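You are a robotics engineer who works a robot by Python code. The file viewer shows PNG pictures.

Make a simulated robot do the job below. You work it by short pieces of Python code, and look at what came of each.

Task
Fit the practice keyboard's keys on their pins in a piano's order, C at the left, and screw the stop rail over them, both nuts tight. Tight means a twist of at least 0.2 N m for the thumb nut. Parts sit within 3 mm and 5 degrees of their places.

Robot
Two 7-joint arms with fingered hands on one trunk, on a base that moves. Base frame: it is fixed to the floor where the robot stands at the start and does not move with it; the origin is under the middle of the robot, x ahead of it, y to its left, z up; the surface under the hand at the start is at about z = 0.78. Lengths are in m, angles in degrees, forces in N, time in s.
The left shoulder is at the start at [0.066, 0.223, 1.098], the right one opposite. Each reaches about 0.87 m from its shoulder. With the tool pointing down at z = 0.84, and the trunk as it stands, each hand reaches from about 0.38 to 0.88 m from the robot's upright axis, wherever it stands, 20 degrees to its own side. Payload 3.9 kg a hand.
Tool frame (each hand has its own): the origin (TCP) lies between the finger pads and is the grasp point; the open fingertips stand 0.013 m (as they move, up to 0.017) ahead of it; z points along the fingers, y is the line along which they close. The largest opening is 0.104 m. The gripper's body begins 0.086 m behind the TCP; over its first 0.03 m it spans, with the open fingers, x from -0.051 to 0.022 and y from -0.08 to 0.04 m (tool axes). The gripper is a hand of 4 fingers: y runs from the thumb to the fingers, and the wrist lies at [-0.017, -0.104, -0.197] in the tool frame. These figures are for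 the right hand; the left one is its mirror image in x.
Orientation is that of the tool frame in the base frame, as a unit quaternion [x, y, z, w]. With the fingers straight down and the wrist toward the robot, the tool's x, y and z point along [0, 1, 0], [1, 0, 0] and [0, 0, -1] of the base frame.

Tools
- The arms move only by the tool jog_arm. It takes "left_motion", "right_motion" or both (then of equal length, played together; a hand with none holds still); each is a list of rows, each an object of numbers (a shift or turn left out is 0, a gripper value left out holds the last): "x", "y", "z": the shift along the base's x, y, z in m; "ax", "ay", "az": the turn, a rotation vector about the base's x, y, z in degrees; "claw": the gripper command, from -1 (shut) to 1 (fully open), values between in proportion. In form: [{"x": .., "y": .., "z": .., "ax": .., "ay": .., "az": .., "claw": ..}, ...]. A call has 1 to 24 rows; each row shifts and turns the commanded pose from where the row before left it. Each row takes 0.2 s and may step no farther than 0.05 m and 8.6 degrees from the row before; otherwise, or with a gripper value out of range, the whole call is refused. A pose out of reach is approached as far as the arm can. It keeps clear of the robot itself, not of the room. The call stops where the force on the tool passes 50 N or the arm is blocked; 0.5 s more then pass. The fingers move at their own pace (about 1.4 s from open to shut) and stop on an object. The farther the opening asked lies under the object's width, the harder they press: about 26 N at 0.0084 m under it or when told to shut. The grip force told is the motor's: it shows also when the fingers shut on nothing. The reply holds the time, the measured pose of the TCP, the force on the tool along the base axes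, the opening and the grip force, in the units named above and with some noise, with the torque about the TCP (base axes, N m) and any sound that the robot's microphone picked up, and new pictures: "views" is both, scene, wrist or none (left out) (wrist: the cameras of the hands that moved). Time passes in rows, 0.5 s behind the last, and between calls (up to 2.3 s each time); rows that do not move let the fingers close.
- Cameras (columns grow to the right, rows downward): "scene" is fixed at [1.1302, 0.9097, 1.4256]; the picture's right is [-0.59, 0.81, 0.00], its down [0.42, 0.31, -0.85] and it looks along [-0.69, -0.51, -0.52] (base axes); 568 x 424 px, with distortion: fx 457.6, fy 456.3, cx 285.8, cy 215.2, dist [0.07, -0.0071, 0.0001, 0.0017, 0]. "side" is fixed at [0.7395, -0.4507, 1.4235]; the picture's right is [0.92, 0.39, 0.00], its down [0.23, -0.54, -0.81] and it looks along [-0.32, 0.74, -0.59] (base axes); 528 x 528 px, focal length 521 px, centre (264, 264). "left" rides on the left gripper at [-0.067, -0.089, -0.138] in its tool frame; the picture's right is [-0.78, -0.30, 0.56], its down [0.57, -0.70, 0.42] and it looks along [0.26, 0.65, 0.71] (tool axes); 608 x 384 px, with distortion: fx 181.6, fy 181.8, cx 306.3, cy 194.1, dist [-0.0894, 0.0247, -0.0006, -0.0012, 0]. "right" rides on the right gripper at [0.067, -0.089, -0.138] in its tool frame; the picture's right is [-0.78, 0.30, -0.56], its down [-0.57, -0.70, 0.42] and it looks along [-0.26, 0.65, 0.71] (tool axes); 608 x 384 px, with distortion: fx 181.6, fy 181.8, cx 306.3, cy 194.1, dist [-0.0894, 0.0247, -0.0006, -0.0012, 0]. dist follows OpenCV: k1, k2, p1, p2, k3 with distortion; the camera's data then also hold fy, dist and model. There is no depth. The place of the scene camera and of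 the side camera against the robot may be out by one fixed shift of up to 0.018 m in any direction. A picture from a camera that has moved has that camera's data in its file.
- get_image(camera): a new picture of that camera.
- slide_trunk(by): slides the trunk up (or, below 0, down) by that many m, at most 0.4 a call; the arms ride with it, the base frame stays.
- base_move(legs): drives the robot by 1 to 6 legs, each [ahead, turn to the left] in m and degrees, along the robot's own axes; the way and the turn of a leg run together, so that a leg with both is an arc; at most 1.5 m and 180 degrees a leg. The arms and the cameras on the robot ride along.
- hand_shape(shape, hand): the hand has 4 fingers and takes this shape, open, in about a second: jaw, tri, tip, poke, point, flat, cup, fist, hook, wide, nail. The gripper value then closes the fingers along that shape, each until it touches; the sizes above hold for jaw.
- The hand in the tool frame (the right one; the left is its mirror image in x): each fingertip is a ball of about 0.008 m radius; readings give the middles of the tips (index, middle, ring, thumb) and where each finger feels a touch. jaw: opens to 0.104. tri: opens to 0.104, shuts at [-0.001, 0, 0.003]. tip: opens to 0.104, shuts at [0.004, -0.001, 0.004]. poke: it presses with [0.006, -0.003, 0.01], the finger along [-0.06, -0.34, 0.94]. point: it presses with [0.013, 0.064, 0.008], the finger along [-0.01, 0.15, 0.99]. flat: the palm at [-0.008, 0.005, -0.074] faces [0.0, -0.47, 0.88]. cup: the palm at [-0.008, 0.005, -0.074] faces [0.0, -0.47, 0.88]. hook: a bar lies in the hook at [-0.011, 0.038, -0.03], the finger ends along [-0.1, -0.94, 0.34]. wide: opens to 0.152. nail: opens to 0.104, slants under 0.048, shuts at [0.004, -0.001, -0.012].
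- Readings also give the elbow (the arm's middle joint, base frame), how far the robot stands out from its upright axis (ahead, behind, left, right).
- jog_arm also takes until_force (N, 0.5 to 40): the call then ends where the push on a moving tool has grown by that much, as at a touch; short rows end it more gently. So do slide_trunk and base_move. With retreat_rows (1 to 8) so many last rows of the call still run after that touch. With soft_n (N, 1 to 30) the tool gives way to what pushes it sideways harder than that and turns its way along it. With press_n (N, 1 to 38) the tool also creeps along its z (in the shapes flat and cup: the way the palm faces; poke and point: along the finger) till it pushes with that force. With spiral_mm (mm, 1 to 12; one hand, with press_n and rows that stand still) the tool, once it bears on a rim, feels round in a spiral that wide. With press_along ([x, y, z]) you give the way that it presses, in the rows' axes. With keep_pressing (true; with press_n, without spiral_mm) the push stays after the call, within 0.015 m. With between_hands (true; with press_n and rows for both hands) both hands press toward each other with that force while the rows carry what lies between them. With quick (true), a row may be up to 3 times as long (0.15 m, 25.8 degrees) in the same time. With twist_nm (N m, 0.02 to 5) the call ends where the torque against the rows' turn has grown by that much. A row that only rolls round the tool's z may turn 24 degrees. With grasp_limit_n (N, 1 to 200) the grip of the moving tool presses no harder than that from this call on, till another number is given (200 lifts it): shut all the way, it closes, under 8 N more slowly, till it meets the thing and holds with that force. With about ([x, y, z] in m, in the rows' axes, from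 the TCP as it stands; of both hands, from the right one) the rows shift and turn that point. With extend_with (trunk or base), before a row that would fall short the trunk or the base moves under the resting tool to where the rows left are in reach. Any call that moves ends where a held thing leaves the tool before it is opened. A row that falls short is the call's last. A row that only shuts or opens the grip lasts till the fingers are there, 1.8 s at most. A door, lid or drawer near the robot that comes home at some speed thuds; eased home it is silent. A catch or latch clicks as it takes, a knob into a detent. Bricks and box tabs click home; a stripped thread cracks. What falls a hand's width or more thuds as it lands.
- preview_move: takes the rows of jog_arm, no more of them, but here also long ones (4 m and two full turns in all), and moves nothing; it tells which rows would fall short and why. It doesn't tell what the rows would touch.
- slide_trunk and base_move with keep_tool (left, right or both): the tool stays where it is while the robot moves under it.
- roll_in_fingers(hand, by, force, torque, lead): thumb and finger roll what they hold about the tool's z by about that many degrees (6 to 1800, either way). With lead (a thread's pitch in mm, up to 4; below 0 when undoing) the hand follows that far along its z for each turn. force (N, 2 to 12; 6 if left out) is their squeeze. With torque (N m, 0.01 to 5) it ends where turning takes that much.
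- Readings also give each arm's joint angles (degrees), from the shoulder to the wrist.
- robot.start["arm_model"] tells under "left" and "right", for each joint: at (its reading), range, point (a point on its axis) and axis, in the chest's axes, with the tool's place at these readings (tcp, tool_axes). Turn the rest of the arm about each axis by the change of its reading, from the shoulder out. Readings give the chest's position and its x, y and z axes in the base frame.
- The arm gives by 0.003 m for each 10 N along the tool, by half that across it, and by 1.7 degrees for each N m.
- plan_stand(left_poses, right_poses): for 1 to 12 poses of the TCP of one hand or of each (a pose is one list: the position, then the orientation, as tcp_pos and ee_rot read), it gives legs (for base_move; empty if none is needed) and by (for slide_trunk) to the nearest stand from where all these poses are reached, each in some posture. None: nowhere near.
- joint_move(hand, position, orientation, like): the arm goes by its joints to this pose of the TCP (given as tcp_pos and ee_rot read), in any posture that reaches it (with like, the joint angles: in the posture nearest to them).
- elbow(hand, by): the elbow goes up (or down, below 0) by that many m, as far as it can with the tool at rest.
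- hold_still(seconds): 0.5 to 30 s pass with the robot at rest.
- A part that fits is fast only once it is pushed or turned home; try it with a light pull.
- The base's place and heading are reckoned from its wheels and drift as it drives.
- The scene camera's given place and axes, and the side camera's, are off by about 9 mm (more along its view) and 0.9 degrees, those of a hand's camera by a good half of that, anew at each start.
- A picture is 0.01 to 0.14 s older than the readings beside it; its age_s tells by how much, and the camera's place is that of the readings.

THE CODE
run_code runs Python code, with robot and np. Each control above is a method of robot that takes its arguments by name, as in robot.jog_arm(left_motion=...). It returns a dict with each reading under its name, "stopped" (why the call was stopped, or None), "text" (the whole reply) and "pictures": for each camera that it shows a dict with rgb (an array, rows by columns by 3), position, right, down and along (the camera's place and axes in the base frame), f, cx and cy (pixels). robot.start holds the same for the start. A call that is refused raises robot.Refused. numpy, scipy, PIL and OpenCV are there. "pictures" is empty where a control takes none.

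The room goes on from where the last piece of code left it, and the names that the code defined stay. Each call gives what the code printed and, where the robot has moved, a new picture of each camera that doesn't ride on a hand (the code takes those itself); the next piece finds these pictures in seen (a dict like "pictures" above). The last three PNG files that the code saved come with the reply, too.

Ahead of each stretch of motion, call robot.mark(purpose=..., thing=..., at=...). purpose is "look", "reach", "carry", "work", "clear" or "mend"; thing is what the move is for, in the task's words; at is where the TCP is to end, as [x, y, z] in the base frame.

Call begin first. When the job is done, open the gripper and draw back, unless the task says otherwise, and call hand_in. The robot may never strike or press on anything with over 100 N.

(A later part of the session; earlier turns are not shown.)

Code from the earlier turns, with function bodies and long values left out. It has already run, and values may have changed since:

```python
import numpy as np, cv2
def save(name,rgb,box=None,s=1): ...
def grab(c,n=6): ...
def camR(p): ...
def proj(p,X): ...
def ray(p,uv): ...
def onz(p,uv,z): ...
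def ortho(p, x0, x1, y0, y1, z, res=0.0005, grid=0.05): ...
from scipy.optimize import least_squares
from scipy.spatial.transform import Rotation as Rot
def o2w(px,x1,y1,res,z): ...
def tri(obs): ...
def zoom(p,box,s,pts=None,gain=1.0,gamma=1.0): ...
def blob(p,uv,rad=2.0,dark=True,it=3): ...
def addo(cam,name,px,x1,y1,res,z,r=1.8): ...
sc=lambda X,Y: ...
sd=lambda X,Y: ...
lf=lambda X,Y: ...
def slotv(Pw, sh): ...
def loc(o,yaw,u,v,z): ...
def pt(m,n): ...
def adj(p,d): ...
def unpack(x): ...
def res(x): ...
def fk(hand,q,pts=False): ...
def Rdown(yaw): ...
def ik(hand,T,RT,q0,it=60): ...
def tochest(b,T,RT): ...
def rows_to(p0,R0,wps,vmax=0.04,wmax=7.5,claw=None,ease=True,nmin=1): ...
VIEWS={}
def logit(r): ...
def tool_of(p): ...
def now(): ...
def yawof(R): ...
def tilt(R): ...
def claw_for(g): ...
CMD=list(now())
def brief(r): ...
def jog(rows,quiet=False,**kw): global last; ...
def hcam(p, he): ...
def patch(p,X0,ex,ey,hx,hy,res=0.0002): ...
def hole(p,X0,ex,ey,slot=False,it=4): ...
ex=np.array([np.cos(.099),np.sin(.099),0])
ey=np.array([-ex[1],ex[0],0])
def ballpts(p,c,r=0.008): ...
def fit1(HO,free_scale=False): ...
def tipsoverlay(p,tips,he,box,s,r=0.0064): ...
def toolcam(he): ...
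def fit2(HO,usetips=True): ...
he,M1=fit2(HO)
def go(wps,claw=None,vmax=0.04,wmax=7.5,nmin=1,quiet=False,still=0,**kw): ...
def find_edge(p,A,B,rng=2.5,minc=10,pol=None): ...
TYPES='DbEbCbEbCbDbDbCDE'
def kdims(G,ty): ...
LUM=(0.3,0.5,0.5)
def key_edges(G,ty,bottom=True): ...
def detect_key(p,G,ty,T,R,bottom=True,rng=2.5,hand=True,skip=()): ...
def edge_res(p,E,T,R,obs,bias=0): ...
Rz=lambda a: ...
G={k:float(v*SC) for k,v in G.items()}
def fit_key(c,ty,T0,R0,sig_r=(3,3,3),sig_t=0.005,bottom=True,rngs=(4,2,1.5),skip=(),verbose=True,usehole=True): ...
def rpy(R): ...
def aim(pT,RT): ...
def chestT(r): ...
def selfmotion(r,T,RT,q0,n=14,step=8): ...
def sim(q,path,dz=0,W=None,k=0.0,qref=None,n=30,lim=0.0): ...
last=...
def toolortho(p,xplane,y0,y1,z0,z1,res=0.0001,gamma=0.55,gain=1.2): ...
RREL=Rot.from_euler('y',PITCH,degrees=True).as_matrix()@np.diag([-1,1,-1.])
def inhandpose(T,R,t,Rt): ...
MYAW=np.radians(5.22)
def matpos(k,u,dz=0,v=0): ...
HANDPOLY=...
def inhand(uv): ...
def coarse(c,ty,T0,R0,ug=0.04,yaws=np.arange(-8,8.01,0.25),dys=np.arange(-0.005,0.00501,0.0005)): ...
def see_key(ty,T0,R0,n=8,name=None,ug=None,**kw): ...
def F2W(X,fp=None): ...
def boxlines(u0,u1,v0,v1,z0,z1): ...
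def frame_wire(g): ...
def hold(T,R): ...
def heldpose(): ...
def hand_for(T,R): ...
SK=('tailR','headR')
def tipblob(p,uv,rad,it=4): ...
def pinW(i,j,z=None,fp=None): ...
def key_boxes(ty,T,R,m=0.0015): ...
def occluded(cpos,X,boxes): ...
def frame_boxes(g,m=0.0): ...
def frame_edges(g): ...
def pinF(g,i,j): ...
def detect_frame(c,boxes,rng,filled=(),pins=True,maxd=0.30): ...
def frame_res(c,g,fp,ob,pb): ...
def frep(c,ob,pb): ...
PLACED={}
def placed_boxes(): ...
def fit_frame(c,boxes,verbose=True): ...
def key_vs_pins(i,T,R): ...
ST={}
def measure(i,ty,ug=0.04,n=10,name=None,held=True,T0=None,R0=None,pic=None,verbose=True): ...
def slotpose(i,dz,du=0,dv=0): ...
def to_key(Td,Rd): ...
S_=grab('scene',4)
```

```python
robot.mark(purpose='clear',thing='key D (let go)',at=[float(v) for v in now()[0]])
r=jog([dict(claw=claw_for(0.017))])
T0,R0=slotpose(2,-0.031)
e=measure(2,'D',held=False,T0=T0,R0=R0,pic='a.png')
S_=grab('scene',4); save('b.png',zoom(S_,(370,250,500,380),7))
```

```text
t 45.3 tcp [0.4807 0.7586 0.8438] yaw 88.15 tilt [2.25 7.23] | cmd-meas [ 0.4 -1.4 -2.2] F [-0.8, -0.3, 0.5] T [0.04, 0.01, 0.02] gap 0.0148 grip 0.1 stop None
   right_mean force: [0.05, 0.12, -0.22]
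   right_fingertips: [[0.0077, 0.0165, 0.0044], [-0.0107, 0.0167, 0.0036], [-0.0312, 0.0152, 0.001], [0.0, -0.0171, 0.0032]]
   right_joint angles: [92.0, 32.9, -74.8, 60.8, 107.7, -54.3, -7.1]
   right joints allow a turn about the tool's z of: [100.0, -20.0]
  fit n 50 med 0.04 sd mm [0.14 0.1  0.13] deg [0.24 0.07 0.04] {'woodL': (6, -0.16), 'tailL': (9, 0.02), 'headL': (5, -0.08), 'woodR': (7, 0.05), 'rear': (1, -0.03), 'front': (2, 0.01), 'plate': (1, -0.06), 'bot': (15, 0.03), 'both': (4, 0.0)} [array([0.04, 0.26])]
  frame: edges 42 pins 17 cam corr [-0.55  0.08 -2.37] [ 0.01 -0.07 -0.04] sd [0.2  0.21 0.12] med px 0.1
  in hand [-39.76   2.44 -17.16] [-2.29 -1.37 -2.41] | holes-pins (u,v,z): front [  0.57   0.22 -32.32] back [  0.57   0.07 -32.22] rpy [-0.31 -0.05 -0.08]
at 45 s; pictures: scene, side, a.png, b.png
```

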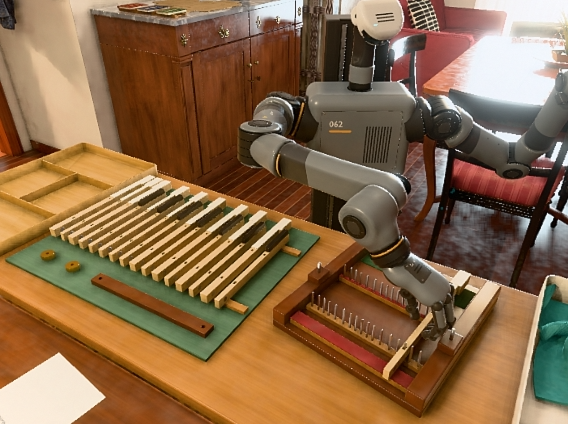

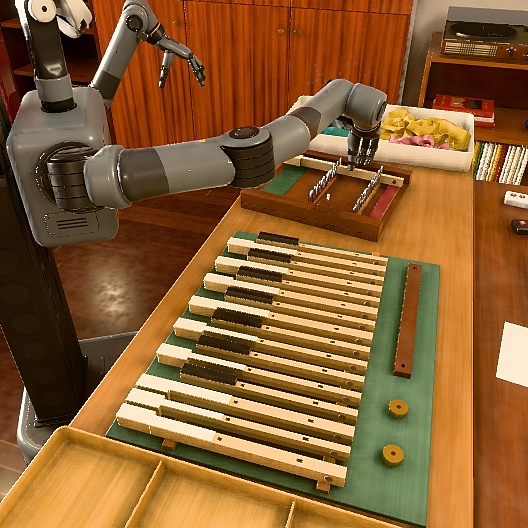

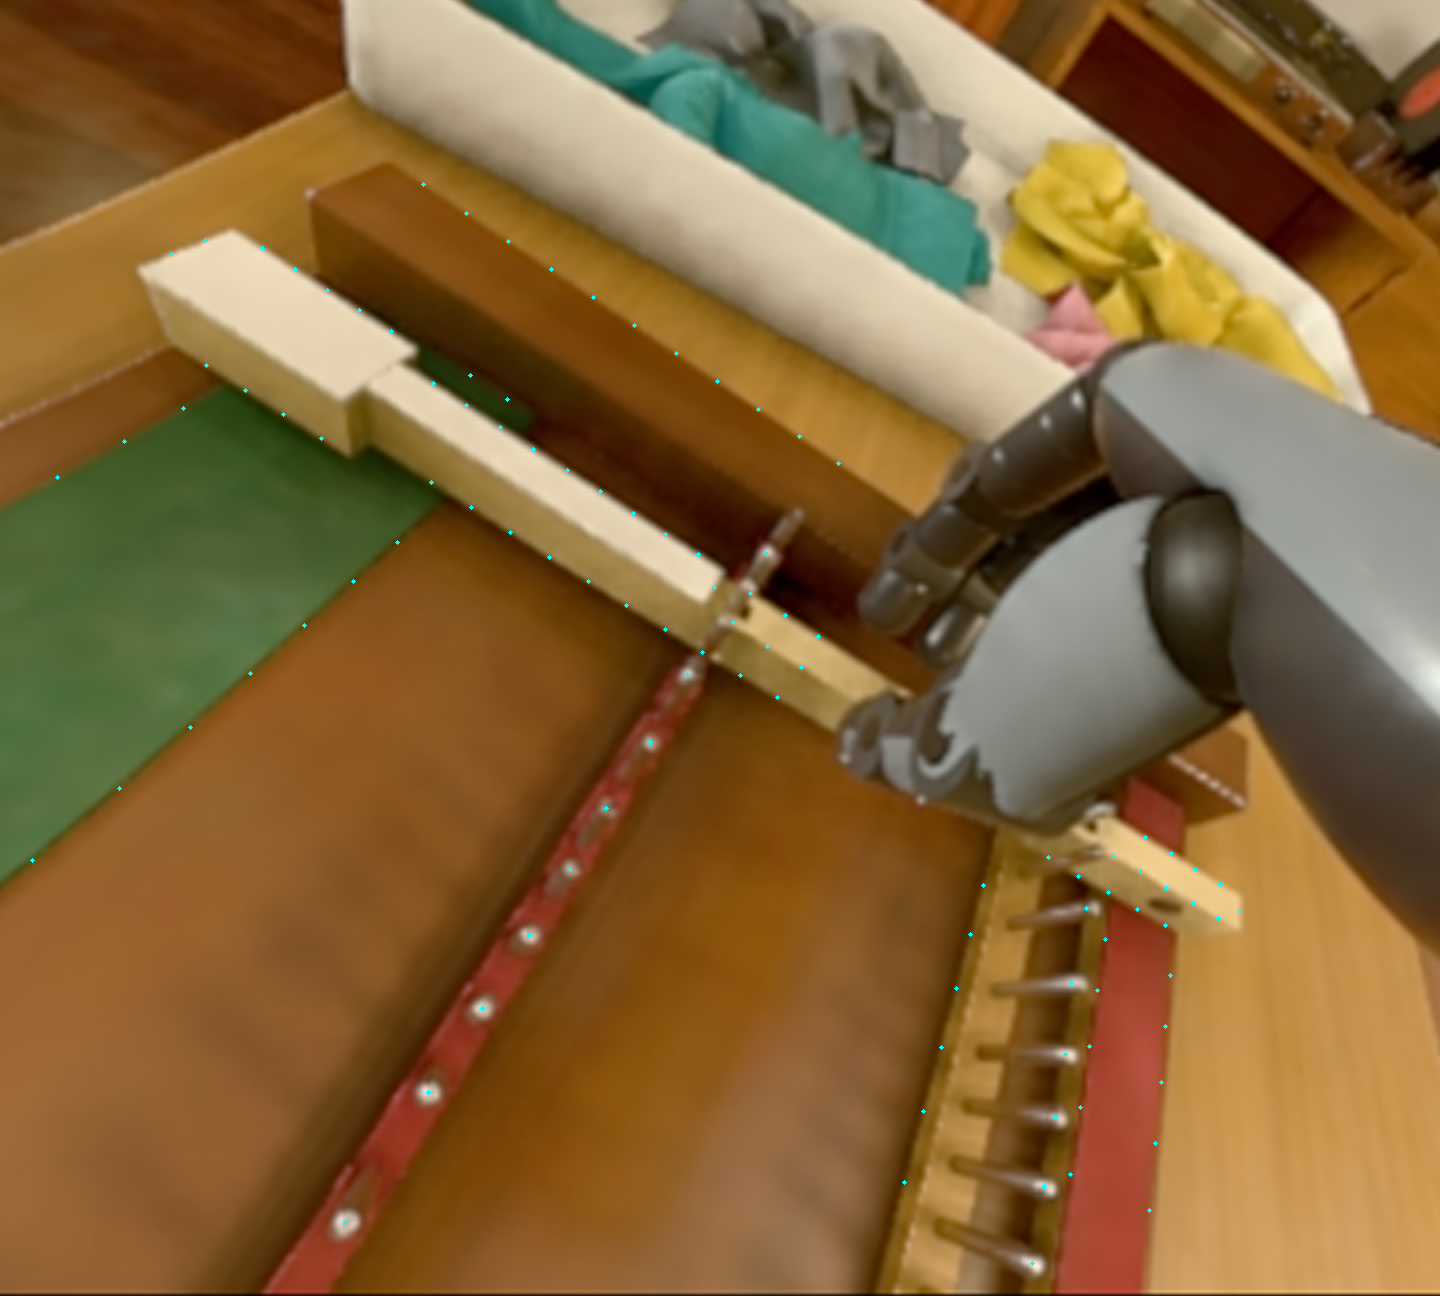

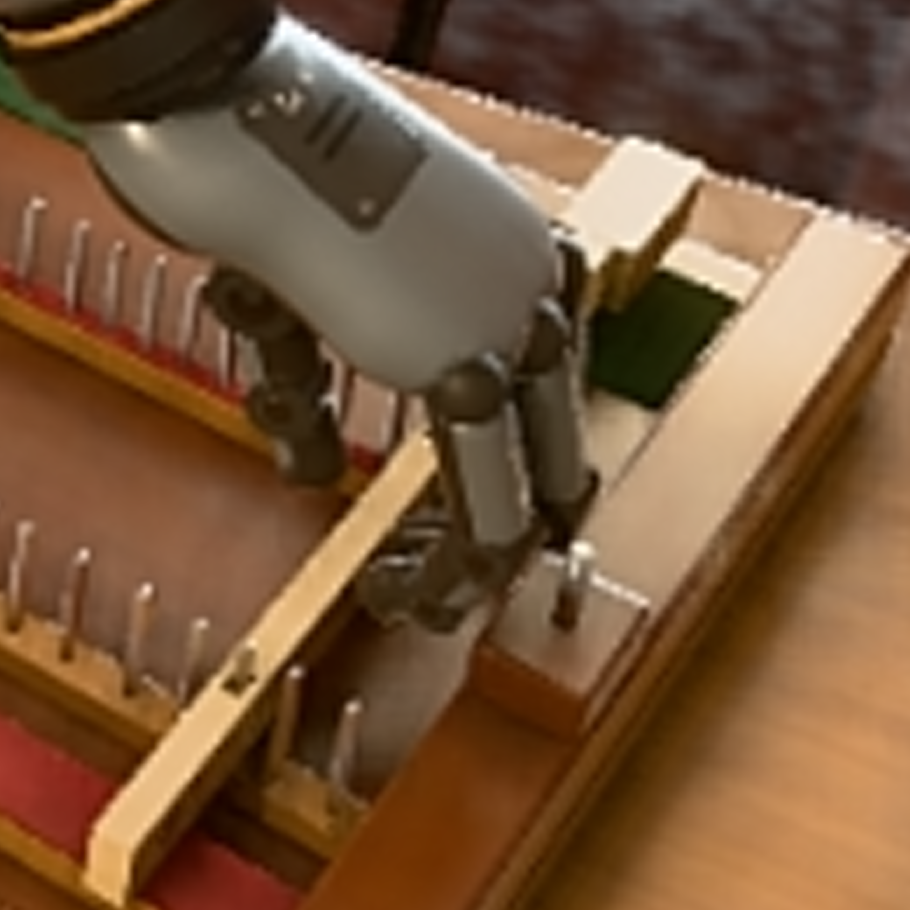

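```python
PLACED[2]=('D',ST['T'],ST['R'])
# black key: find its front end in an earlier picture
c=hcam(VIEWS['v9'],he); T,R,ob=fit_key(c,'b',matpos(1,0),Rz(MYAW),sig_r=(0.3,0.3,3),bottom=True); print(T-matpos(1,0),rpy(R))
im,gx,gy=patch(c,T+R@np.array([-0.095,-G['wB']/2,-0.008]),R[:,0],R[:,2],0.012,0.004,0.0002); pr=im.mean(0)@np.array(LUM); g_=np.gradient(pr); print('front at',-0.095+gx[0][np.argmax(g_)],g_.max())
c2=hcam(VIEWS['v4'],he); T2,R2,ob=fit_key(c2,'b',matpos(13,0),Rz(MYAW),sig_r=(0.1,0.1,0.1),bottom=False)
im,gx,gy=patch(c2,T2+R2@np.array([-0.095,-G['wB']/2,-0.008]),R2[:,0],R2[:,2],0.012,0.004,0.0002); pr=im.mean(0)@np.array(LUM); g_=np.gradient(pr); print('front at',-0.095+gx[0][np.argmax(g_)],g_.max())
pts=[T+R@np.array([u,v,z]) for u in np.arange(-0.097,-0.005,0.01) for v,z in [(-G['wB']/2,0),(-0.004,0.012),(0.004,0.012),(-G['wB']/2,-0.0205)]]
save('a.png',zoom(c,(115,140,285,260),8,proj(c,np.array(pts)),gamma=0.6))
```

```text
fit n 57 med 0.05 sd mm [0.19 0.23 0.65] deg [0.16 0.21 0.07] {'woodL': (11, -0.04), 'woodR': (16, 0.03), 'rear': (1, 0.02), 'bside': (8, -0.03), 'bot': (21, -0.01)} [array([0.  , 0.33]), array([-0.05, -0.13])]
[-0.00055647  0.00070222  0.00139494] [-0.36159694  0.1114477   5.36440859]
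front at -0.09819999999999998 9.930075550079351
  fit n 12 med 0.08 sd mm [0.8  5.1  4.56] deg [0.1  0.24 0.17] {'woodL': (2, -0.08), 'woodR': (2, -0.07), 'bside': (8, 0.12)} [array([ 0.06, -0.09])]
front at -0.10019999999999998 5.46647233963013
at 45 s; pictures: a.png
```

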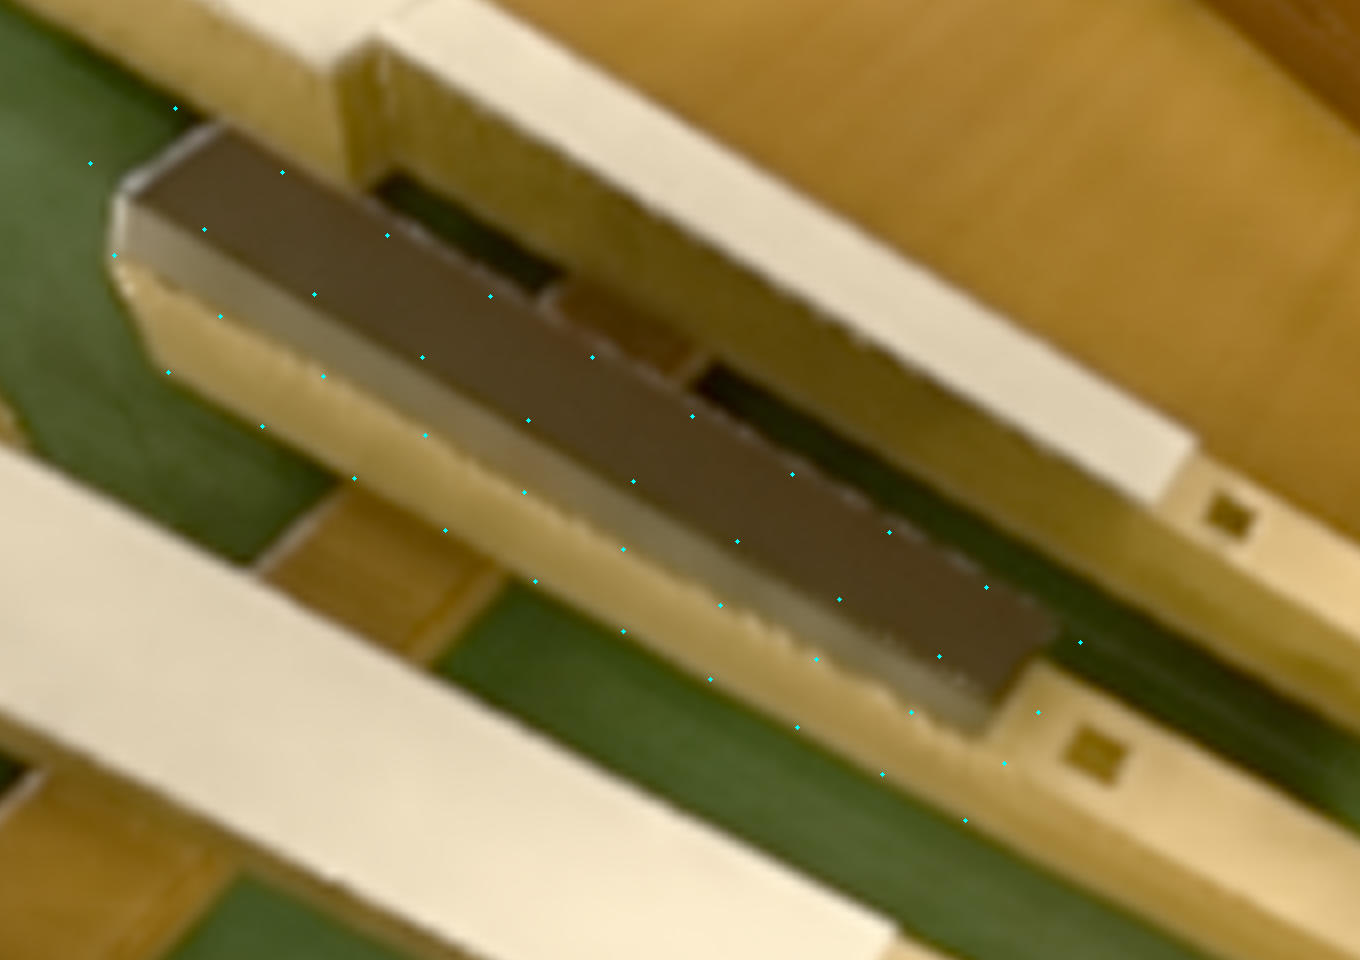

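```python
G['uBF']=-0.098
_ke=key_edges
def key_edges(G,ty,bottom=True):
    E=_ke(G,ty,bottom)
    if ty=='b':
        w=G['wB']; E=[e for e in E if not(e[0]=='bside' and e[2][0]>-0.014)]
        E.append(('bfront',np.array([G['uBF'],-w/2,-0.004]),np.array([G['uBF'],-w/2,-0.016]),np.array([1.,0,0])))
    return E
NAMES={'D':'white key (D shape)','C':'white key (C shape)','E':'white key (E shape)','b':'black key'}
GYAW=3.0; VOFF=np.array([-0.00065,-0.00095,0.0014])   # true = seen + VOFF, in the hand
def width(ty): return kdims(G,ty)[0]
def grasp_pose(KT,KR,ty,ug,dz,clear,thumb_y):
    """TCP pose (in the seen world) with the thumb 'clear' off the key's right face and the TCP dz over its top"""
    Rk=Rz(np.radians(rpy(KR)[2])); v=-(width(ty)/2+0.0083+clear)-thumb_y
    return KT+Rk@(np.array([ug,v,dz])+VOFF),Rk@Rz(np.radians(GYAW))@RREL
def reach(k,ug=0.04):
    ty=TYPES[k]; g=width(ty)+0.002; ty_=-(g/2+0.0091)
    pT,RT=grasp_pose(matpos(k,0),Rz(MYAW),ty,ug,0.0105,0.0004,ty_)
    robot.mark(purpose='reach',thing=NAMES[ty]+' on the mat',at=[float(v) for v in pT-[0,0,0.0105]])
    p0,R0=CMD[0].copy(),CMD[1].copy(); zs=0.886
    W=[(np.array([p0[0],p0[1]-0.001,max(p0[2]+0.01,0.866)]),R0),(np.array([p0[0],p0[1]-0.02,zs]),R0)]
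    if p0[1]>0.56: W.append((np.array([0.472,0.52,zs]),Rot.from_matrix([R0,RT]).mean().as_matrix()))
    W+=[(pT+[0,0.035,0.04],RT),(pT+[0,0.002,0.016],RT)]
    rows=rows_to(p0,R0,W,vmax=0.04)+[dict(y=-0.0015,z=-0.008),dict(y=-0.0005,z=-0.005),dict(z=-0.003),dict(x=0.0)]
    rows[2]['claw']=claw_for(g)
    if len(rows)>24: jog(rows[:-8],quiet=True); rows=rows[-8:]
    r=jog(rows)
    KT,KR,ob,c=see_key(ty,matpos(k,0),Rz(MYAW),sig_r=(0.5,0.3,2),skip=SK)
    ST.update(KT=KT,KR=KR,ob=ob,c=c,k=k,ug=ug)
    pT,RT=grasp_pose(KT,KR,ty,ug,0.0,0.0004,last['right_fingertips'][3][1]); print('  to go (mm)',((pT-now()[0])*1000).round(2),'key vs mat model',((KT-matpos(k,0))*1000).round(1))
reach(1)
save('a.png',zoom(ST['c'],(40,60,440,340),3.6,[o[2] for o in ST['ob']]))
```

```text
t 48.6 tcp [0.5109 0.4014 0.8273] yaw 97.93 tilt [-0.88  5.94] | cmd-meas [ 0.4 -0.1 -1.1] F [0.4, 0.9, 0.2] T [-0.01, 0.02, -0.04] gap 0.0124 grip 0.0 stop None
   right_fingertips: [[0.0088, 0.0135, 0.0035], [-0.0109, 0.015, 0.0038], [-0.0311, 0.0141, -0.0005], [0.0002, -0.0153, 0.0028]]
   right_joint angles: [74.3, 95.0, -69.3, 110.2, 129.2, -58.6, -35.9]
   right joints allow a turn about the tool's z of: [210.0, -150.0]
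  fit n 36 med 0.06 sd mm [0.24 0.15 0.27] deg [0.22 0.14 0.08] {'woodL': (6, -0.11), 'woodR': (7, 0.04), 'rear': (1, -0.03), 'bside': (7, 0.02), 'bot': (14, -0.01), 'bfront': (1, -0.0)} [array([ 0.1 , -0.09])]
  key [0.4723 0.3986 0.8158] rpy [-0.12  0.07  5.31] in hand [-38.65   2.54 -11.43] [-0.07  0.07 -2.63]
  to go (mm) [  0.52   1.15 -10.03] key vs mat model [0.1 1.3 1.5]
at 49 s; pictures: scene, side, a.png
```

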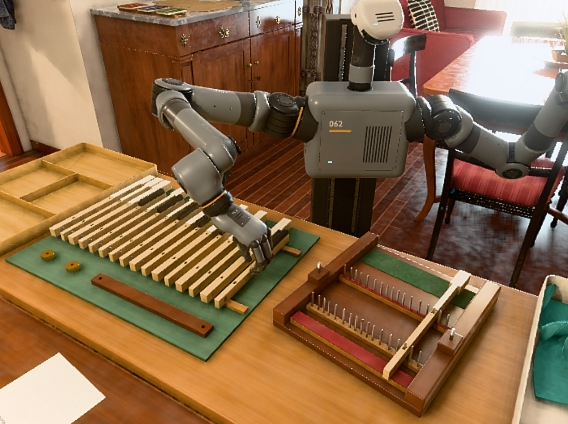

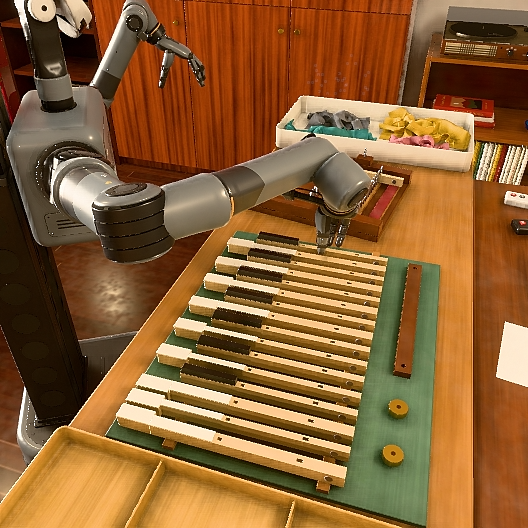

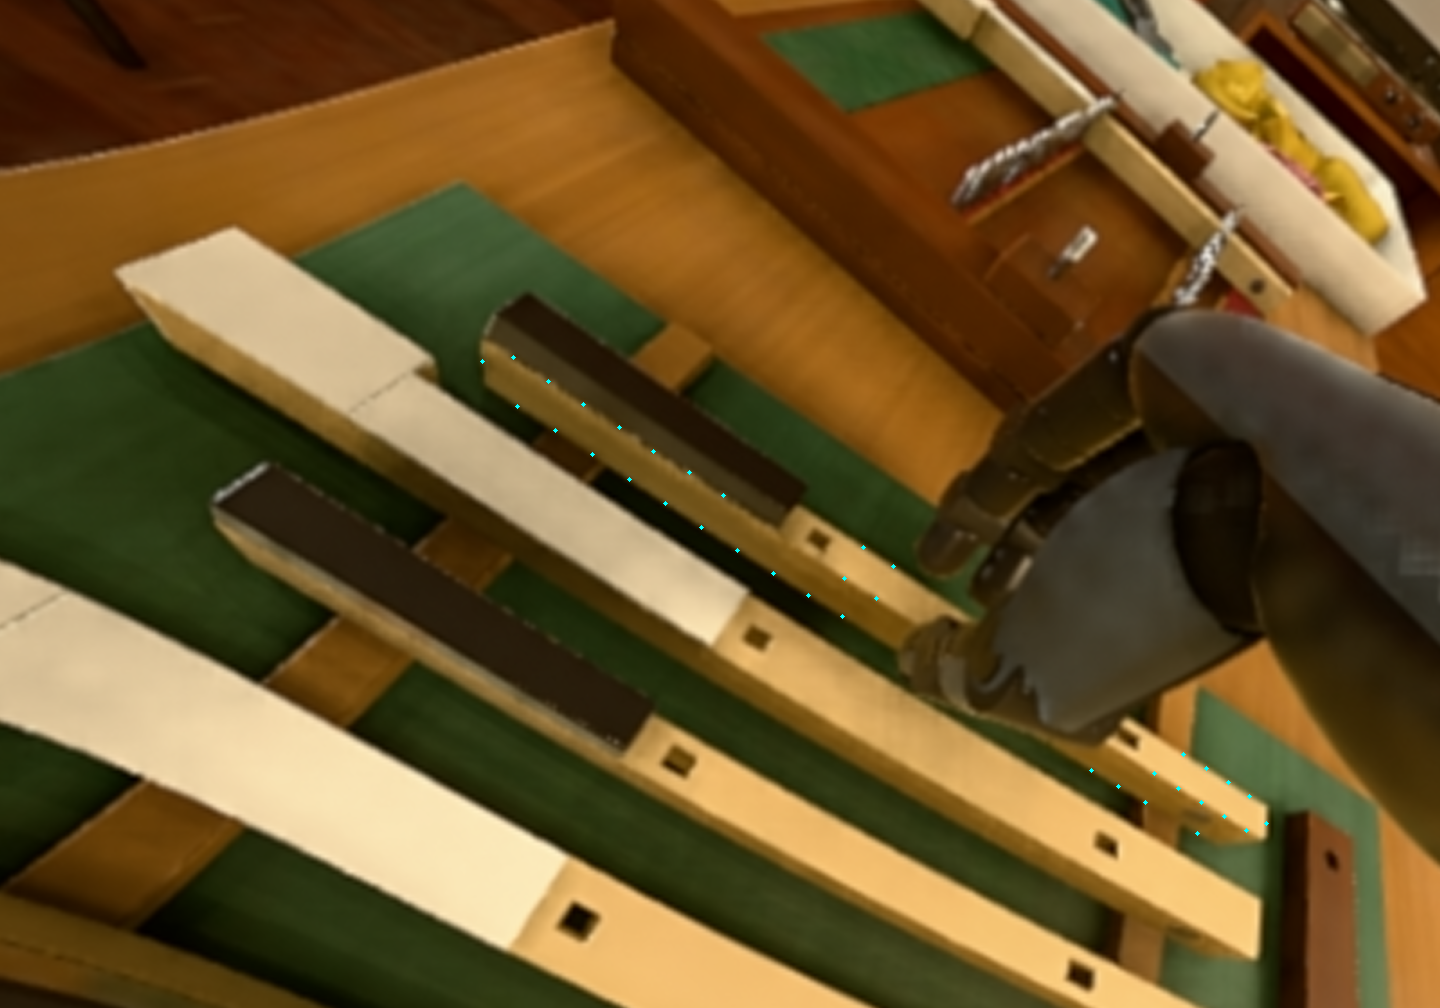

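```python
def lower(push=0.001,dz=0.0,uf=3):
    k=ST['k']; ty=TYPES[k]; KT,KR=ST['KT'],ST['KR']; th_=last['right_fingertips'][3][1]
    W=[aim(*grasp_pose(KT,KR,ty,ST['ug'],z,cl,th_)) for z,cl in [(0.0065,0.0004),(0.0028,0.0003),(dz,0.0004-push)]]
    rows=[]; p,R=CMD[0],CMD[1]
    for q,S_ in W:
        d=q-p; w=np.degrees(Rot.from_matrix(S_@R.T).as_rotvec()); p,R=q,S_
        rows.append(dict(zip(['x','y','z','ax','ay','az'],map(float,np.r_[d,w]))))
    r=jog(rows+[dict(x=0.0)],until_force=uf)
    KT,KR,ob,c=see_key(ty,KT,KR,skip=SK); ST.update(KT=KT,KR=KR,ob=ob,c=c)
    t,Rt=now(); th=KR.T@(t+Rt@np.array(last['right_fingertips'][3])-KT)-VOFF
    print('  thumb centre: depth %.1f, off the face %.1f mm'%(-th[2]*1000,(-th[1]-width(ty)/2)*1000))
    return r,-th[2]
r,d=lower()
```

```text
t 49.6 tcp [0.5105 0.4029 0.8167] yaw 98.39 tilt [-0.98  6.04] | cmd-meas [ 1.3  0.6 -0.5] F [0.3, 0.6, 0.7] T [0.02, 0.0, -0.03] gap 0.0123 grip 0.0 stop None
   right_fingertips: [[0.0088, 0.0135, 0.0035], [-0.0109, 0.015, 0.0038], [-0.0311, 0.0141, -0.0005], [0.0002, -0.0153, 0.0028]]
   right_joint angles: [73.5, 94.1, -69.6, 109.9, 128.7, -57.9, -36.6]
   right joints allow a turn about the tool's z of: [210.0, -150.0]
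  fit n 38 med 0.06 sd mm [0.3  0.18 0.27] deg [0.28 0.16 0.11] {'woodL': (6, -0.16), 'woodR': (8, 0.02), 'rear': (1, -0.05), 'bside': (7, 0.17), 'bot': (15, 0.05), 'bfront': (1, -0.0)} [array([ 0.14, -0.07])]
  key [0.4709 0.3998 0.8145] rpy [-4.21 -0.19  5.06] in hand [-39.6    2.69  -2.33] [-4.11 -0.3  -3.33]
  thumb centre: depth 3.2, off the face 9.3 mm
at 50 s; pictures: scene, side
```

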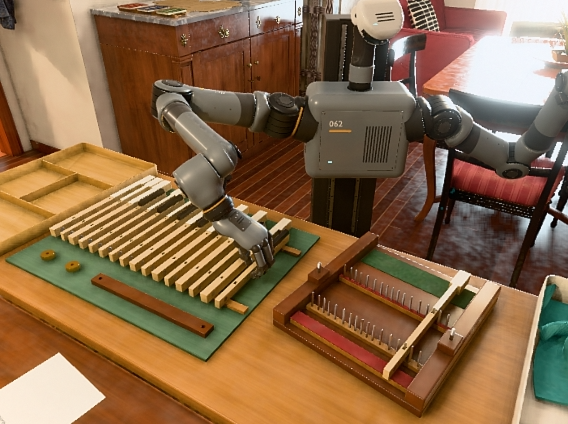

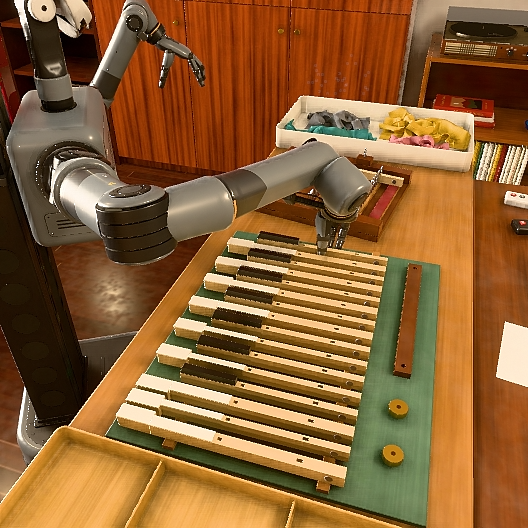

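```python
def neighbour(k,c):
    T,R,ob=fit_key(c,TYPES[k],matpos(k,0,0.0005,0.001),Rz(MYAW),verbose=False); T,R,ob=fit_key(c,TYPES[k],T,R,verbose=False,rngs=(2,1.5))
    print('  mat key',k,(Rz(MYAW).T@(T-matpos(k,0))*1000).round(1),rpy(R).round(2)); return T,R
neighbour(2,ST['c']); neighbour(3,ST['c'])
def close(f=15):
    k=ST['k']; ty=TYPES[k]
    r=jog([dict(claw=-1),dict(x=0.0)],grasp_limit_n=f)
    KT,KR,ob,c=see_key(ty,ST['KT'],ST['KR'],ug=ST['ug'],skip=SK); hold(KT,KR); ST.update(KT=KT,KR=KR,ob=ob,c=c)
    t,Rt=now(); print('  tips in key frame',[((KR.T@(t+Rt@np.array(q)-KT)-VOFF)*1000).round(1).tolist() for q in r['right_fingertips']])
close()
save('a.png',zoom(ST['c'],(40,60,440,340),3.6,[o[2] for o in ST['ob']]))
```

```text
mat key 2 [-0.4  1.1  0.1] [-0.34  0.02  5.23]
  mat key 3 [-0.2  0.9  0.7] [-0.65  0.11  5.25]
t 50.7 tcp [0.5106 0.4029 0.8169] yaw 98.41 tilt [-0.94  5.99] | cmd-meas [ 1.2  0.6 -0.7] F [-0.9, 0.5, 0.4] T [0.01, 0.02, 0.06] gap 0.0022 grip 15.2 stop None
   right_mean force: [-0.08, 0.0, 0.21]
   right_fingertips: [[0.0079, 0.011, 0.0053], [-0.0111, 0.0088, 0.0029], [-0.0307, 0.0058, 0.0007], [0.0, -0.0131, 0.0033]]
   right_touch: [[0.0078, 0.0054, 0.0052], [-0.0106, 0.0031, 0.0035], [-0.0291, 0.0008, 0.0006], [-0.0002, -0.0074, 0.003]]
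   right_joint angles: [73.5, 94.2, -69.6, 109.9, 128.7, -57.9, -36.6]
   right joints allow a turn about the tool's z of: [210.0, -150.0]
  fit n 36 med 0.04 sd mm [0.19 0.15 0.22] deg [0.24 0.12 0.08] {'woodL': (6, -0.09), 'woodR': (8, 0.01), 'rear': (1, -0.04), 'bside': (7, 0.02), 'bot': (13, 0.02), 'bfront': (1, -0.0)} [array([0.02, 0.03])]
  key [0.4706 0.4013 0.8144] rpy [-3.23 -0.36  2.05] in hand [-39.81   4.25  -2.59] [-3.17 -0.42 -6.36]
  tips in key frame [[31.1, 11.2, -2.9], [50.4, 11.2, -2.6], [70.3, 10.4, -2.7], [41.8, -11.8, -3.1]]
at 51 s; pictures: scene, side, a.png
```

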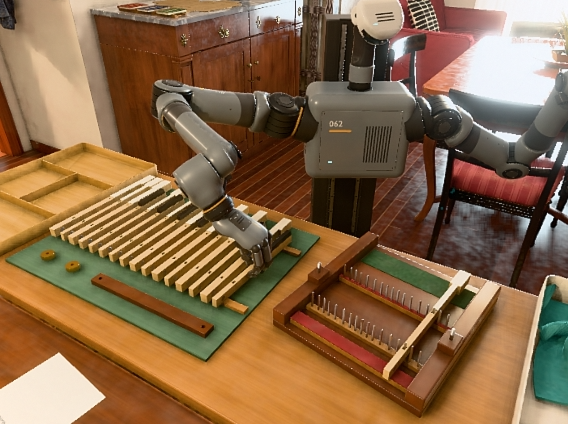

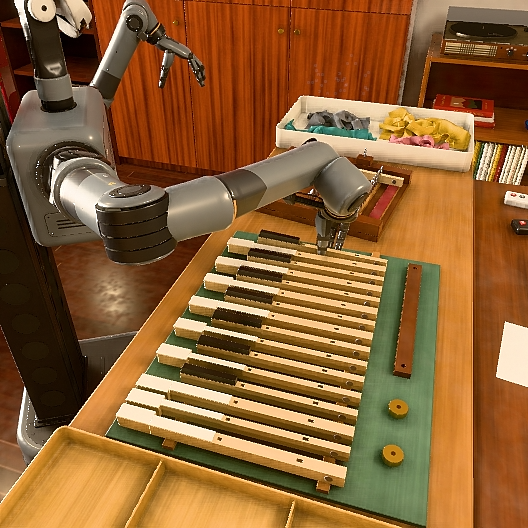

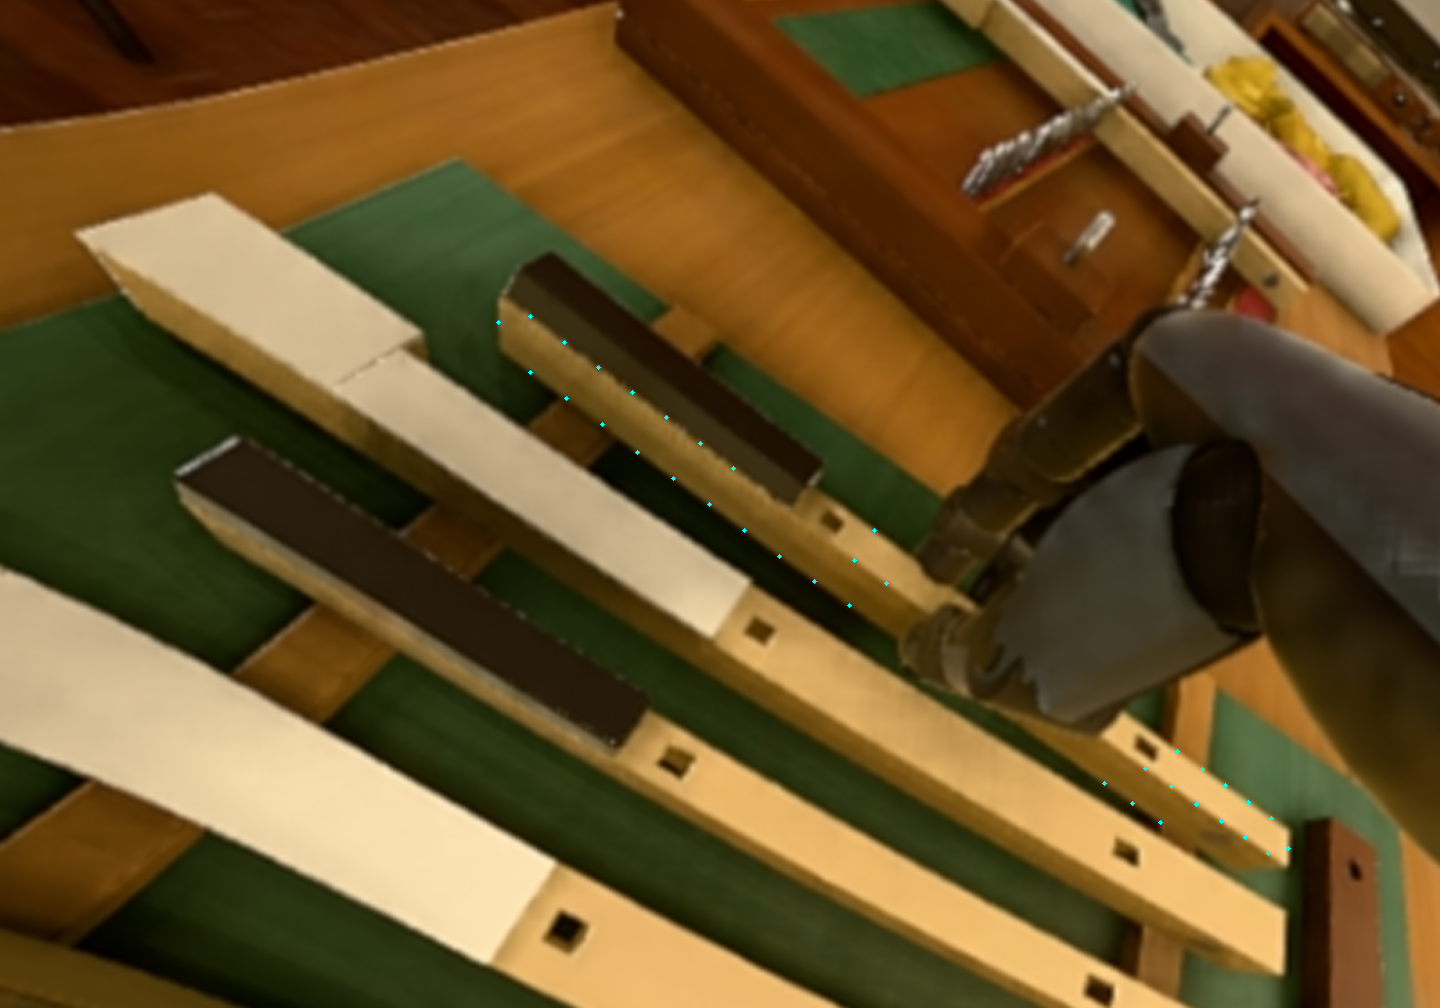

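```python
def carry(i,dz=0.005):
    k=ST['k']; ty=TYPES[k]
    robot.mark(purpose='carry',thing=NAMES[ty]+' to its pins (place %d from the left)'%(i+1),at=[float(v) for v in hand_for(*slotpose(i,-0.016))[0]])
    p0,R0=CMD[0].copy(),CMD[1].copy(); off=CMD[0]-now()[0]
    def H(T,R): 
        t,Rt=hand_for(T,R); return t+np.array([0.0006,-0.001,0.0005]),Rt
    pe,Re=H(*slotpose(i,dz)); pm,Rm=H(*slotpose(16,0.036,dv=-0.03))
    W=[(p0+[0,0.001,0.014],R0)]
    if pm[1]-p0[1]>0.16: W+=[(np.array([p0[0]-0.002,p0[1]+0.035,p0[2]+0.05]),R0),(np.array([pm[0]+0.022,pm[1]-0.07,pm[2]]),Rot.from_matrix([R0,Rm]).mean().as_matrix())]
    else: W+=[(np.array([p0[0]-0.002,p0[1]+0.02,pm[2]-0.015]),R0)]
    if i<15: W+=[(pm,Rm)]
    if i<13: W+=[(pe+[0,-0.025,0.027],Re)]
    elif i<15: W+=[(pe+[0,-0.008,0.028],Re)]
    else: W+=[(pe+[0,-0.02,0.034],Re),(pe+[0,-0.002,0.028],Re)]
    W+=[(pe+[0,-0.001,0.013],Re)]
    rows=[dict(z=0.004)]+rows_to(p0+[0,0,0.004],R0,W,vmax=0.034)+[dict(y=0.001,z=-0.0065),dict(z=-0.004),dict(z=-0.0025),dict(x=0.0)]
    if len(rows)>24: jog(rows[:-10],quiet=True); rows=rows[-10:]
    r=jog(rows)
    ST['i']=i
    return measure(i,ty,ST['ug'],pic='a.png')
e=carry(3)
```

```text
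t 54.5 tcp [0.4782 0.7497 0.865 ] yaw 92.22 tilt [3.06 6.69] | cmd-meas [ 1.4 -2.6  0.4] F [0.1, -0.2, 0.4] T [0.01, 0.01, -0.03] gap 0.0015 grip 14.4 stop None
   right_fingertips: [[0.0079, 0.011, 0.0053], [-0.0108, 0.0088, 0.004], [-0.0304, 0.006, 0.0008], [0.0, -0.0131, 0.0033]]
   right_touch: [[0.0076, 0.0047, 0.0046], [-0.01, 0.003, 0.0041], [-0.0291, 0.0014, -0.0001], [-0.0013, -0.0074, 0.0047]]
   right_joint angles: [92.2, 35.4, -72.3, 63.0, 109.4, -56.4, -11.5]
   right joints allow a turn about the tool's z of: [110.0, -20.0]
  fit n 37 med 0.07 sd mm [0.24 0.91 1.36] deg [0.44 0.48 0.32] {'woodL': (6, -0.19), 'woodR': (8, 0.02), 'rear': (1, -0.03), 'bside': (7, 0.07), 'bot': (15, 0.02)} [array([ 0.09, -0.05])]
  frame: edges 46 pins 16 cam corr [ 0.65 -1.12 -0.58] [ 0.04 -0.08 -0.15] sd [0.24 0.24 0.13] med px 0.1
  in hand [-38.93   5.2   -4.84] [-3.38 -1.82 -6.72] | holes-pins (u,v,z): front [1.34 1.6  2.74] back [1.32 0.66 4.53] rpy [-0.11 -0.94 -0.49]
at 55 s; pictures: scene, side, a.png
```

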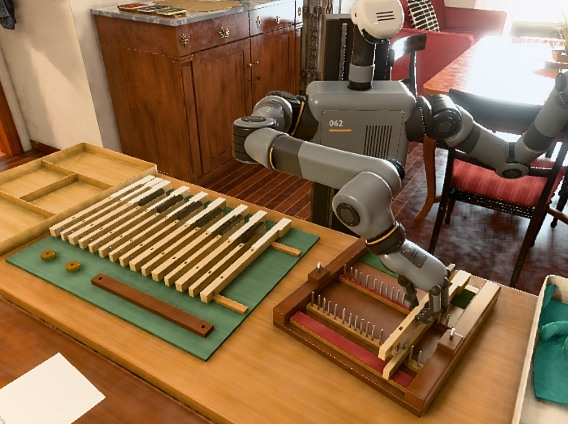

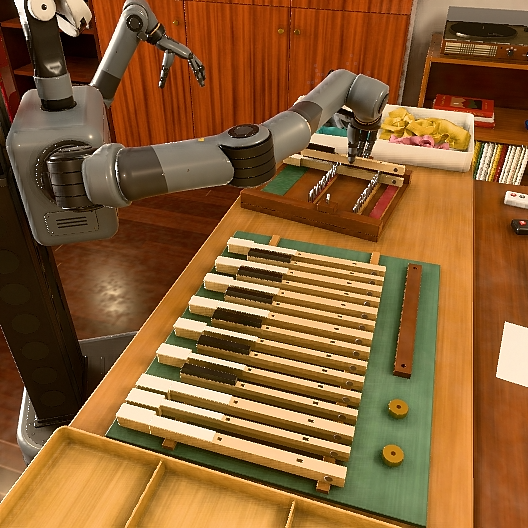

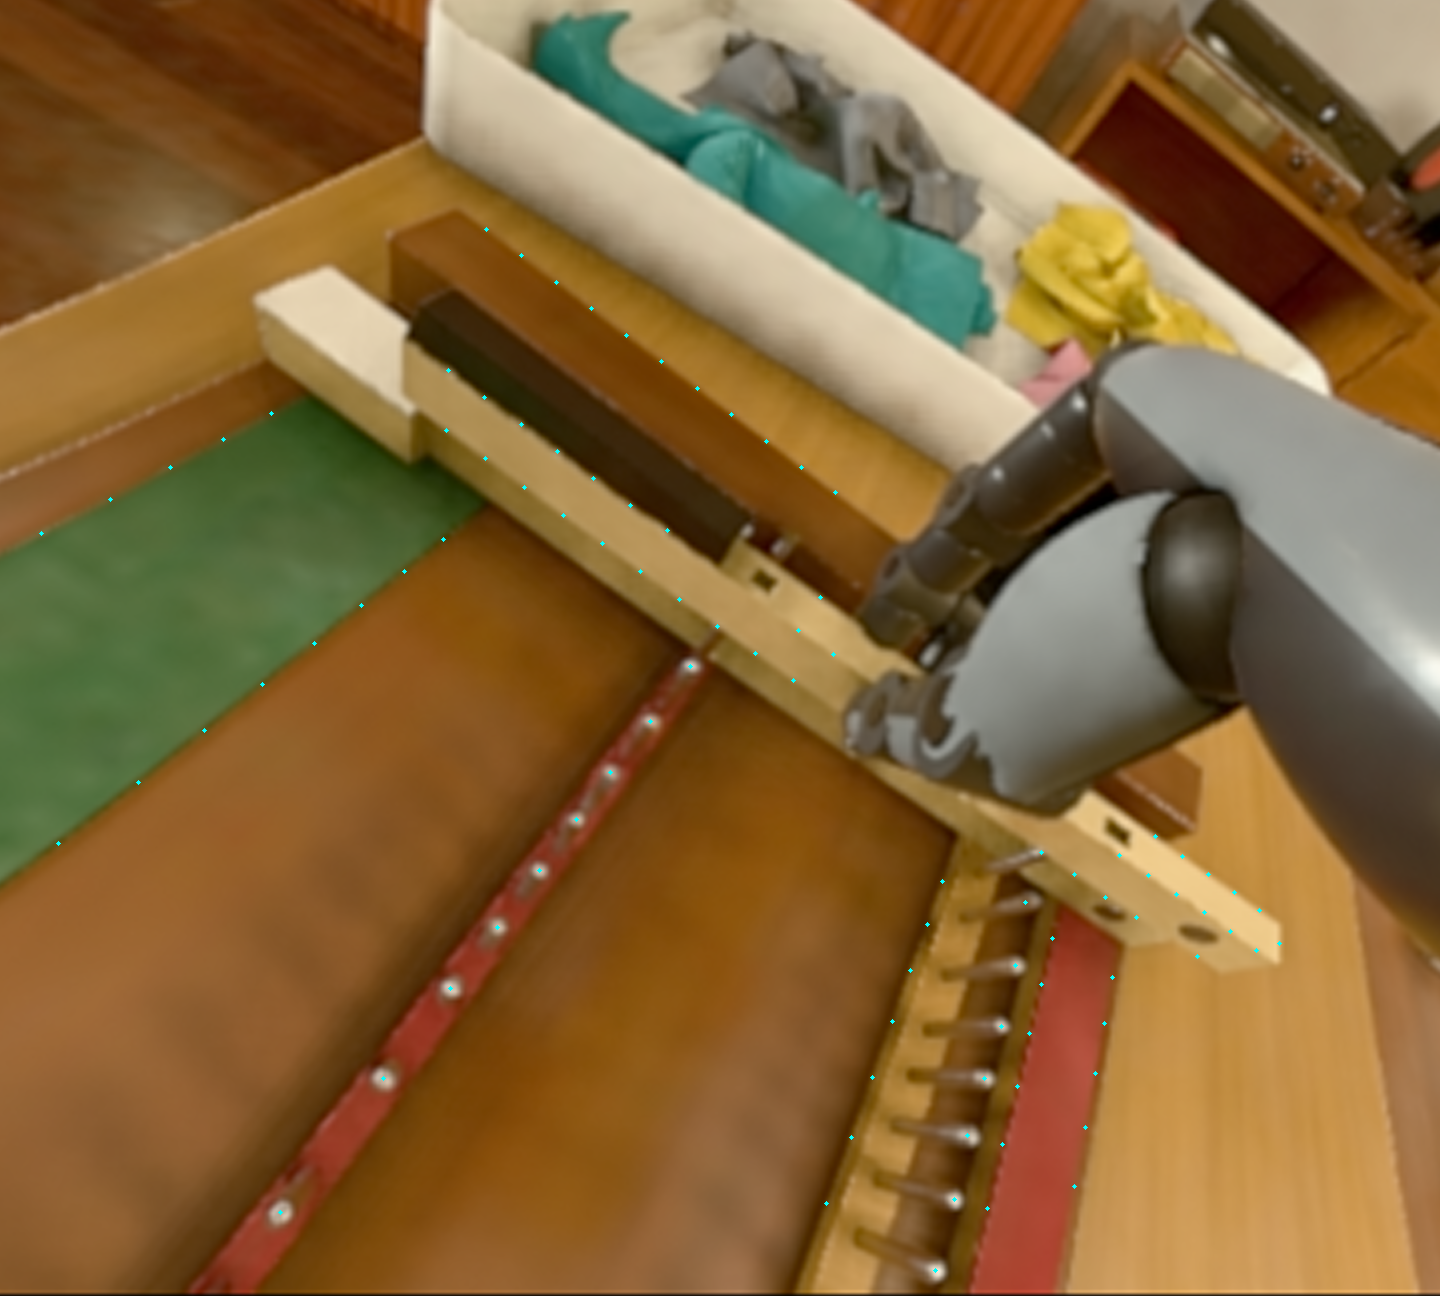

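```python
def side_contrast(p,pt_,n):
    im=np.asarray(p['rgb'],np.float32); t=np.array([n[1],-n[0]])
    P_=np.array([pt_+s*n+k*t for s in (2.0,-2.0) for k in (-1.5,0,1.5)],np.float32)
    v=cv2.remap(im,P_[None,:,0],P_[None,:,1],cv2.INTER_LINEAR)[0]@np.array(LUM); a,b=v[:3].mean(),v[3:].mean()
    return (a-b)/(a+b+20)
def detect_key(p,G,ty,T,R,bottom=True,rng=2.5,hand=True,skip=()):
    out=[]
    for i,(tag,A,B,inw) in enumerate(key_edges(G,ty,bottom)):
        if tag in skip: continue
        a=T+R@A;b=T+R@B
        if hand and (inhand(proj(p,a)) or inhand(proj(p,b))): continue
        if OCC and (occluded(p['position'],a,OCC) or occluded(p['position'],b,OCC)): continue
        free=inw is None or tag=='bfront'
        e=find_edge(p,a,b,rng,9 if free else 12,None if free else ((a+b)/2+R@inw*0.003,LUM))
        if e is not None: out.append((i,tag,e[0],e[1],side_contrast(p,e[0],e[1])))
    return out
OCC=[]
sets=[('v2',[2,3,4,5,6]),('v3',[12,13,14,15,16]),('v4',[14,15,16]),('v6',[16]),('v8',[0,1,2]),('v9',[0,1,2])]
GK=['wW','wN','wB','wH','uF','uR','h','uP','uBF','zP']; Gn=dict(G); dv={v:np.zeros(6) for v,_ in sets}
for it in range(3):
    OB=[]
    for v,ks in sets:
        c=adj(hcam(VIEWS[v],he),dv[v])
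        for k in ks:
            T=matpos(k,0); R=Rz(MYAW); bot=(v,k) in [('v4',16),('v6',16),('v2',2),('v2',3),('v3',13),('v8',0),('v9',0),('v9',1),('v8',1)]
            ob=detect_key(c,Gn,TYPES[k],T,R,bot,3.0 if it==0 else 1.6,skip=() if bot else ('bfront',))
            hs_=[]
            for j in (0,1):
                X=matpos(k,j*0.11); u0=proj(c,X)
                if cv2.pointPolygonTest(HANDPOLY,(float(u0[0]),float(u0[1])),True)<-7 and 8<u0[1]<376: hs_.append((j,hole(c,X,ex,ey,j==1)[0]))
            OB.append((v,k,bot,ob,hs_))
    def un(x):
        g=dict(G); g.update(zip(GK,x)); return g,{v:x[len(GK)+1+6*i:len(GK)+7+6*i] for i,(v,_) in enumerate(sets)},x[len(GK)]
    def rs(x):
        g,dv,bias=un(x); r=[]; C={v:adj(hcam(VIEWS[v],he),dv[v]) for v in dv}
        for v,k,bot,ob,hs_ in OB:
            r.append(edge_res(C[v],key_edges(g,TYPES[k],bot),matpos(k,0),Rz(MYAW),ob,bias)/0.2)
            for j,uv in hs_: r.append((proj(C[v],matpos(k,j*0.11))-uv)/0.15)
        r.append((x[:len(GK)]-np.array([G[k] for k in GK]))/0.005)
        for v in dv: r+= [dv[v][:3]/0.001,dv[v][3:]/0.002]
        return np.concatenate(r)
    S=least_squares(rs,np.r_[[Gn[k] for k in GK],0.6,np.concatenate([dv[v] for v,_ in sets])],x_scale=0.001,loss='soft_l1')
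    Gn,dv,bias=un(S.x)
print({k:round(1000*float(Gn[k]),2) for k in GK},round(bias,2),np.median(np.abs(S.fun))*0.2)
for v in dv: print(v,(dv[v][:3]*1000).round(2),np.degrees(dv[v][3:]).round(2))
Gold=dict(G); G={k:float(v) for k,v in Gn.items()}; BIAS=float(bias)
for v in ['v12','v13']:
    c=hcam(VIEWS[v],he); t,Rt=tool_of(VIEWS[v]); Rk=Rt@RREL.T
    T_,R_=coarse(c,'D',t+Rk@np.array([-0.041,0.004,0.0005]),Rk@Rot.from_euler('ZYX',[-3,-1,-2],degrees=True).as_matrix())
    T_,R_,ob=fit_key(c,'D',T_,R_,skip=SK); a,b=inhandpose(T_,R_,t,Rt); print((a*1000).round(2),rpy(b).round(2))
e=measure(3,'b',pic='a.png')
```

```text
{'wW': 16.1, 'wN': 9.88, 'wB': 10.67, 'wH': 22.14, 'uF': -150.61, 'uR': 169.88, 'h': 19.84, 'uP': -7.88, 'uBF': -98.24, 'zP': 1.71} 0.54 0.06246960100410657
v2 [-0.23 -0.61  0.13] [ 0.19 -0.05 -0.06]
v3 [-0.73 -1.78 -0.51] [ 0.16 -0.06  0.  ]
v4 [-1.38 -1.03  0.23] [ 0.04 -0.    0.02]
v6 [-2.79 -0.65  0.76] [-0.06  0.    0.06]
v8 [ 0.99 -1.64 -0.77] [ 0.23 -0.07  0.04]
v9 [ 0.13 -1.38 -1.14] [ 0.22 -0.02 -0.13]
  fit n 49 med 0.05 sd mm [0.12 0.09 0.11] deg [0.26 0.05 0.04] {'woodL': (6, -0.06), 'tailL': (9, 0.08), 'headL': (5, -0.06), 'woodR': (7, 0.01), 'rear': (1, -0.01), 'front': (2, -0.01), 'plate': (1, 0.04), 'bot': (14, 0.02), 'both': (4, -0.02)} [array([ 0.01, -0.15])]
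[-40.96   4.25   0.99] [-2.33 -0.99 -4.03]
  fit n 49 med 0.06 sd mm [0.24 0.1  0.11] deg [0.27 0.08 0.06] {'woodL': (6, -0.05), 'tailL': (9, 0.07), 'headL': (5, -0.06), 'woodR': (7, -0.08), 'rear': (1, 0.0), 'front': (2, 0.01), 'plate': (1, -0.1), 'bot': (14, 0.02), 'both': (4, -0.0)} [array([0.73, 0.27])]
[-40.78   2.96   0.49] [-2.23 -1.13 -2.45]
  fit n 38 med 0.05 sd mm [0.19 0.15 0.22] deg [0.27 0.12 0.08] {'woodL': (6, 0.02), 'woodR': (8, -0.11), 'rear': (1, 0.0), 'bside': (7, 0.08), 'bot': (15, -0.02), 'bfront': (1, 0.01)} [array([ 0.03, -0.01])]
  frame: edges 46 pins 16 cam corr [ 0.65 -1.12 -0.59] [ 0.03 -0.08 -0.15] sd [0.24 0.24 0.13] med px 0.1
  in hand [-39.13   4.69  -4.13] [-3.64 -1.65 -6.62] | holes-pins (u,v,z): front [1.15 0.94 3.41] back [1.14 0.2  4.89] rpy [-0.36 -0.77 -0.38]
at 55 s; pictures: a.png
```

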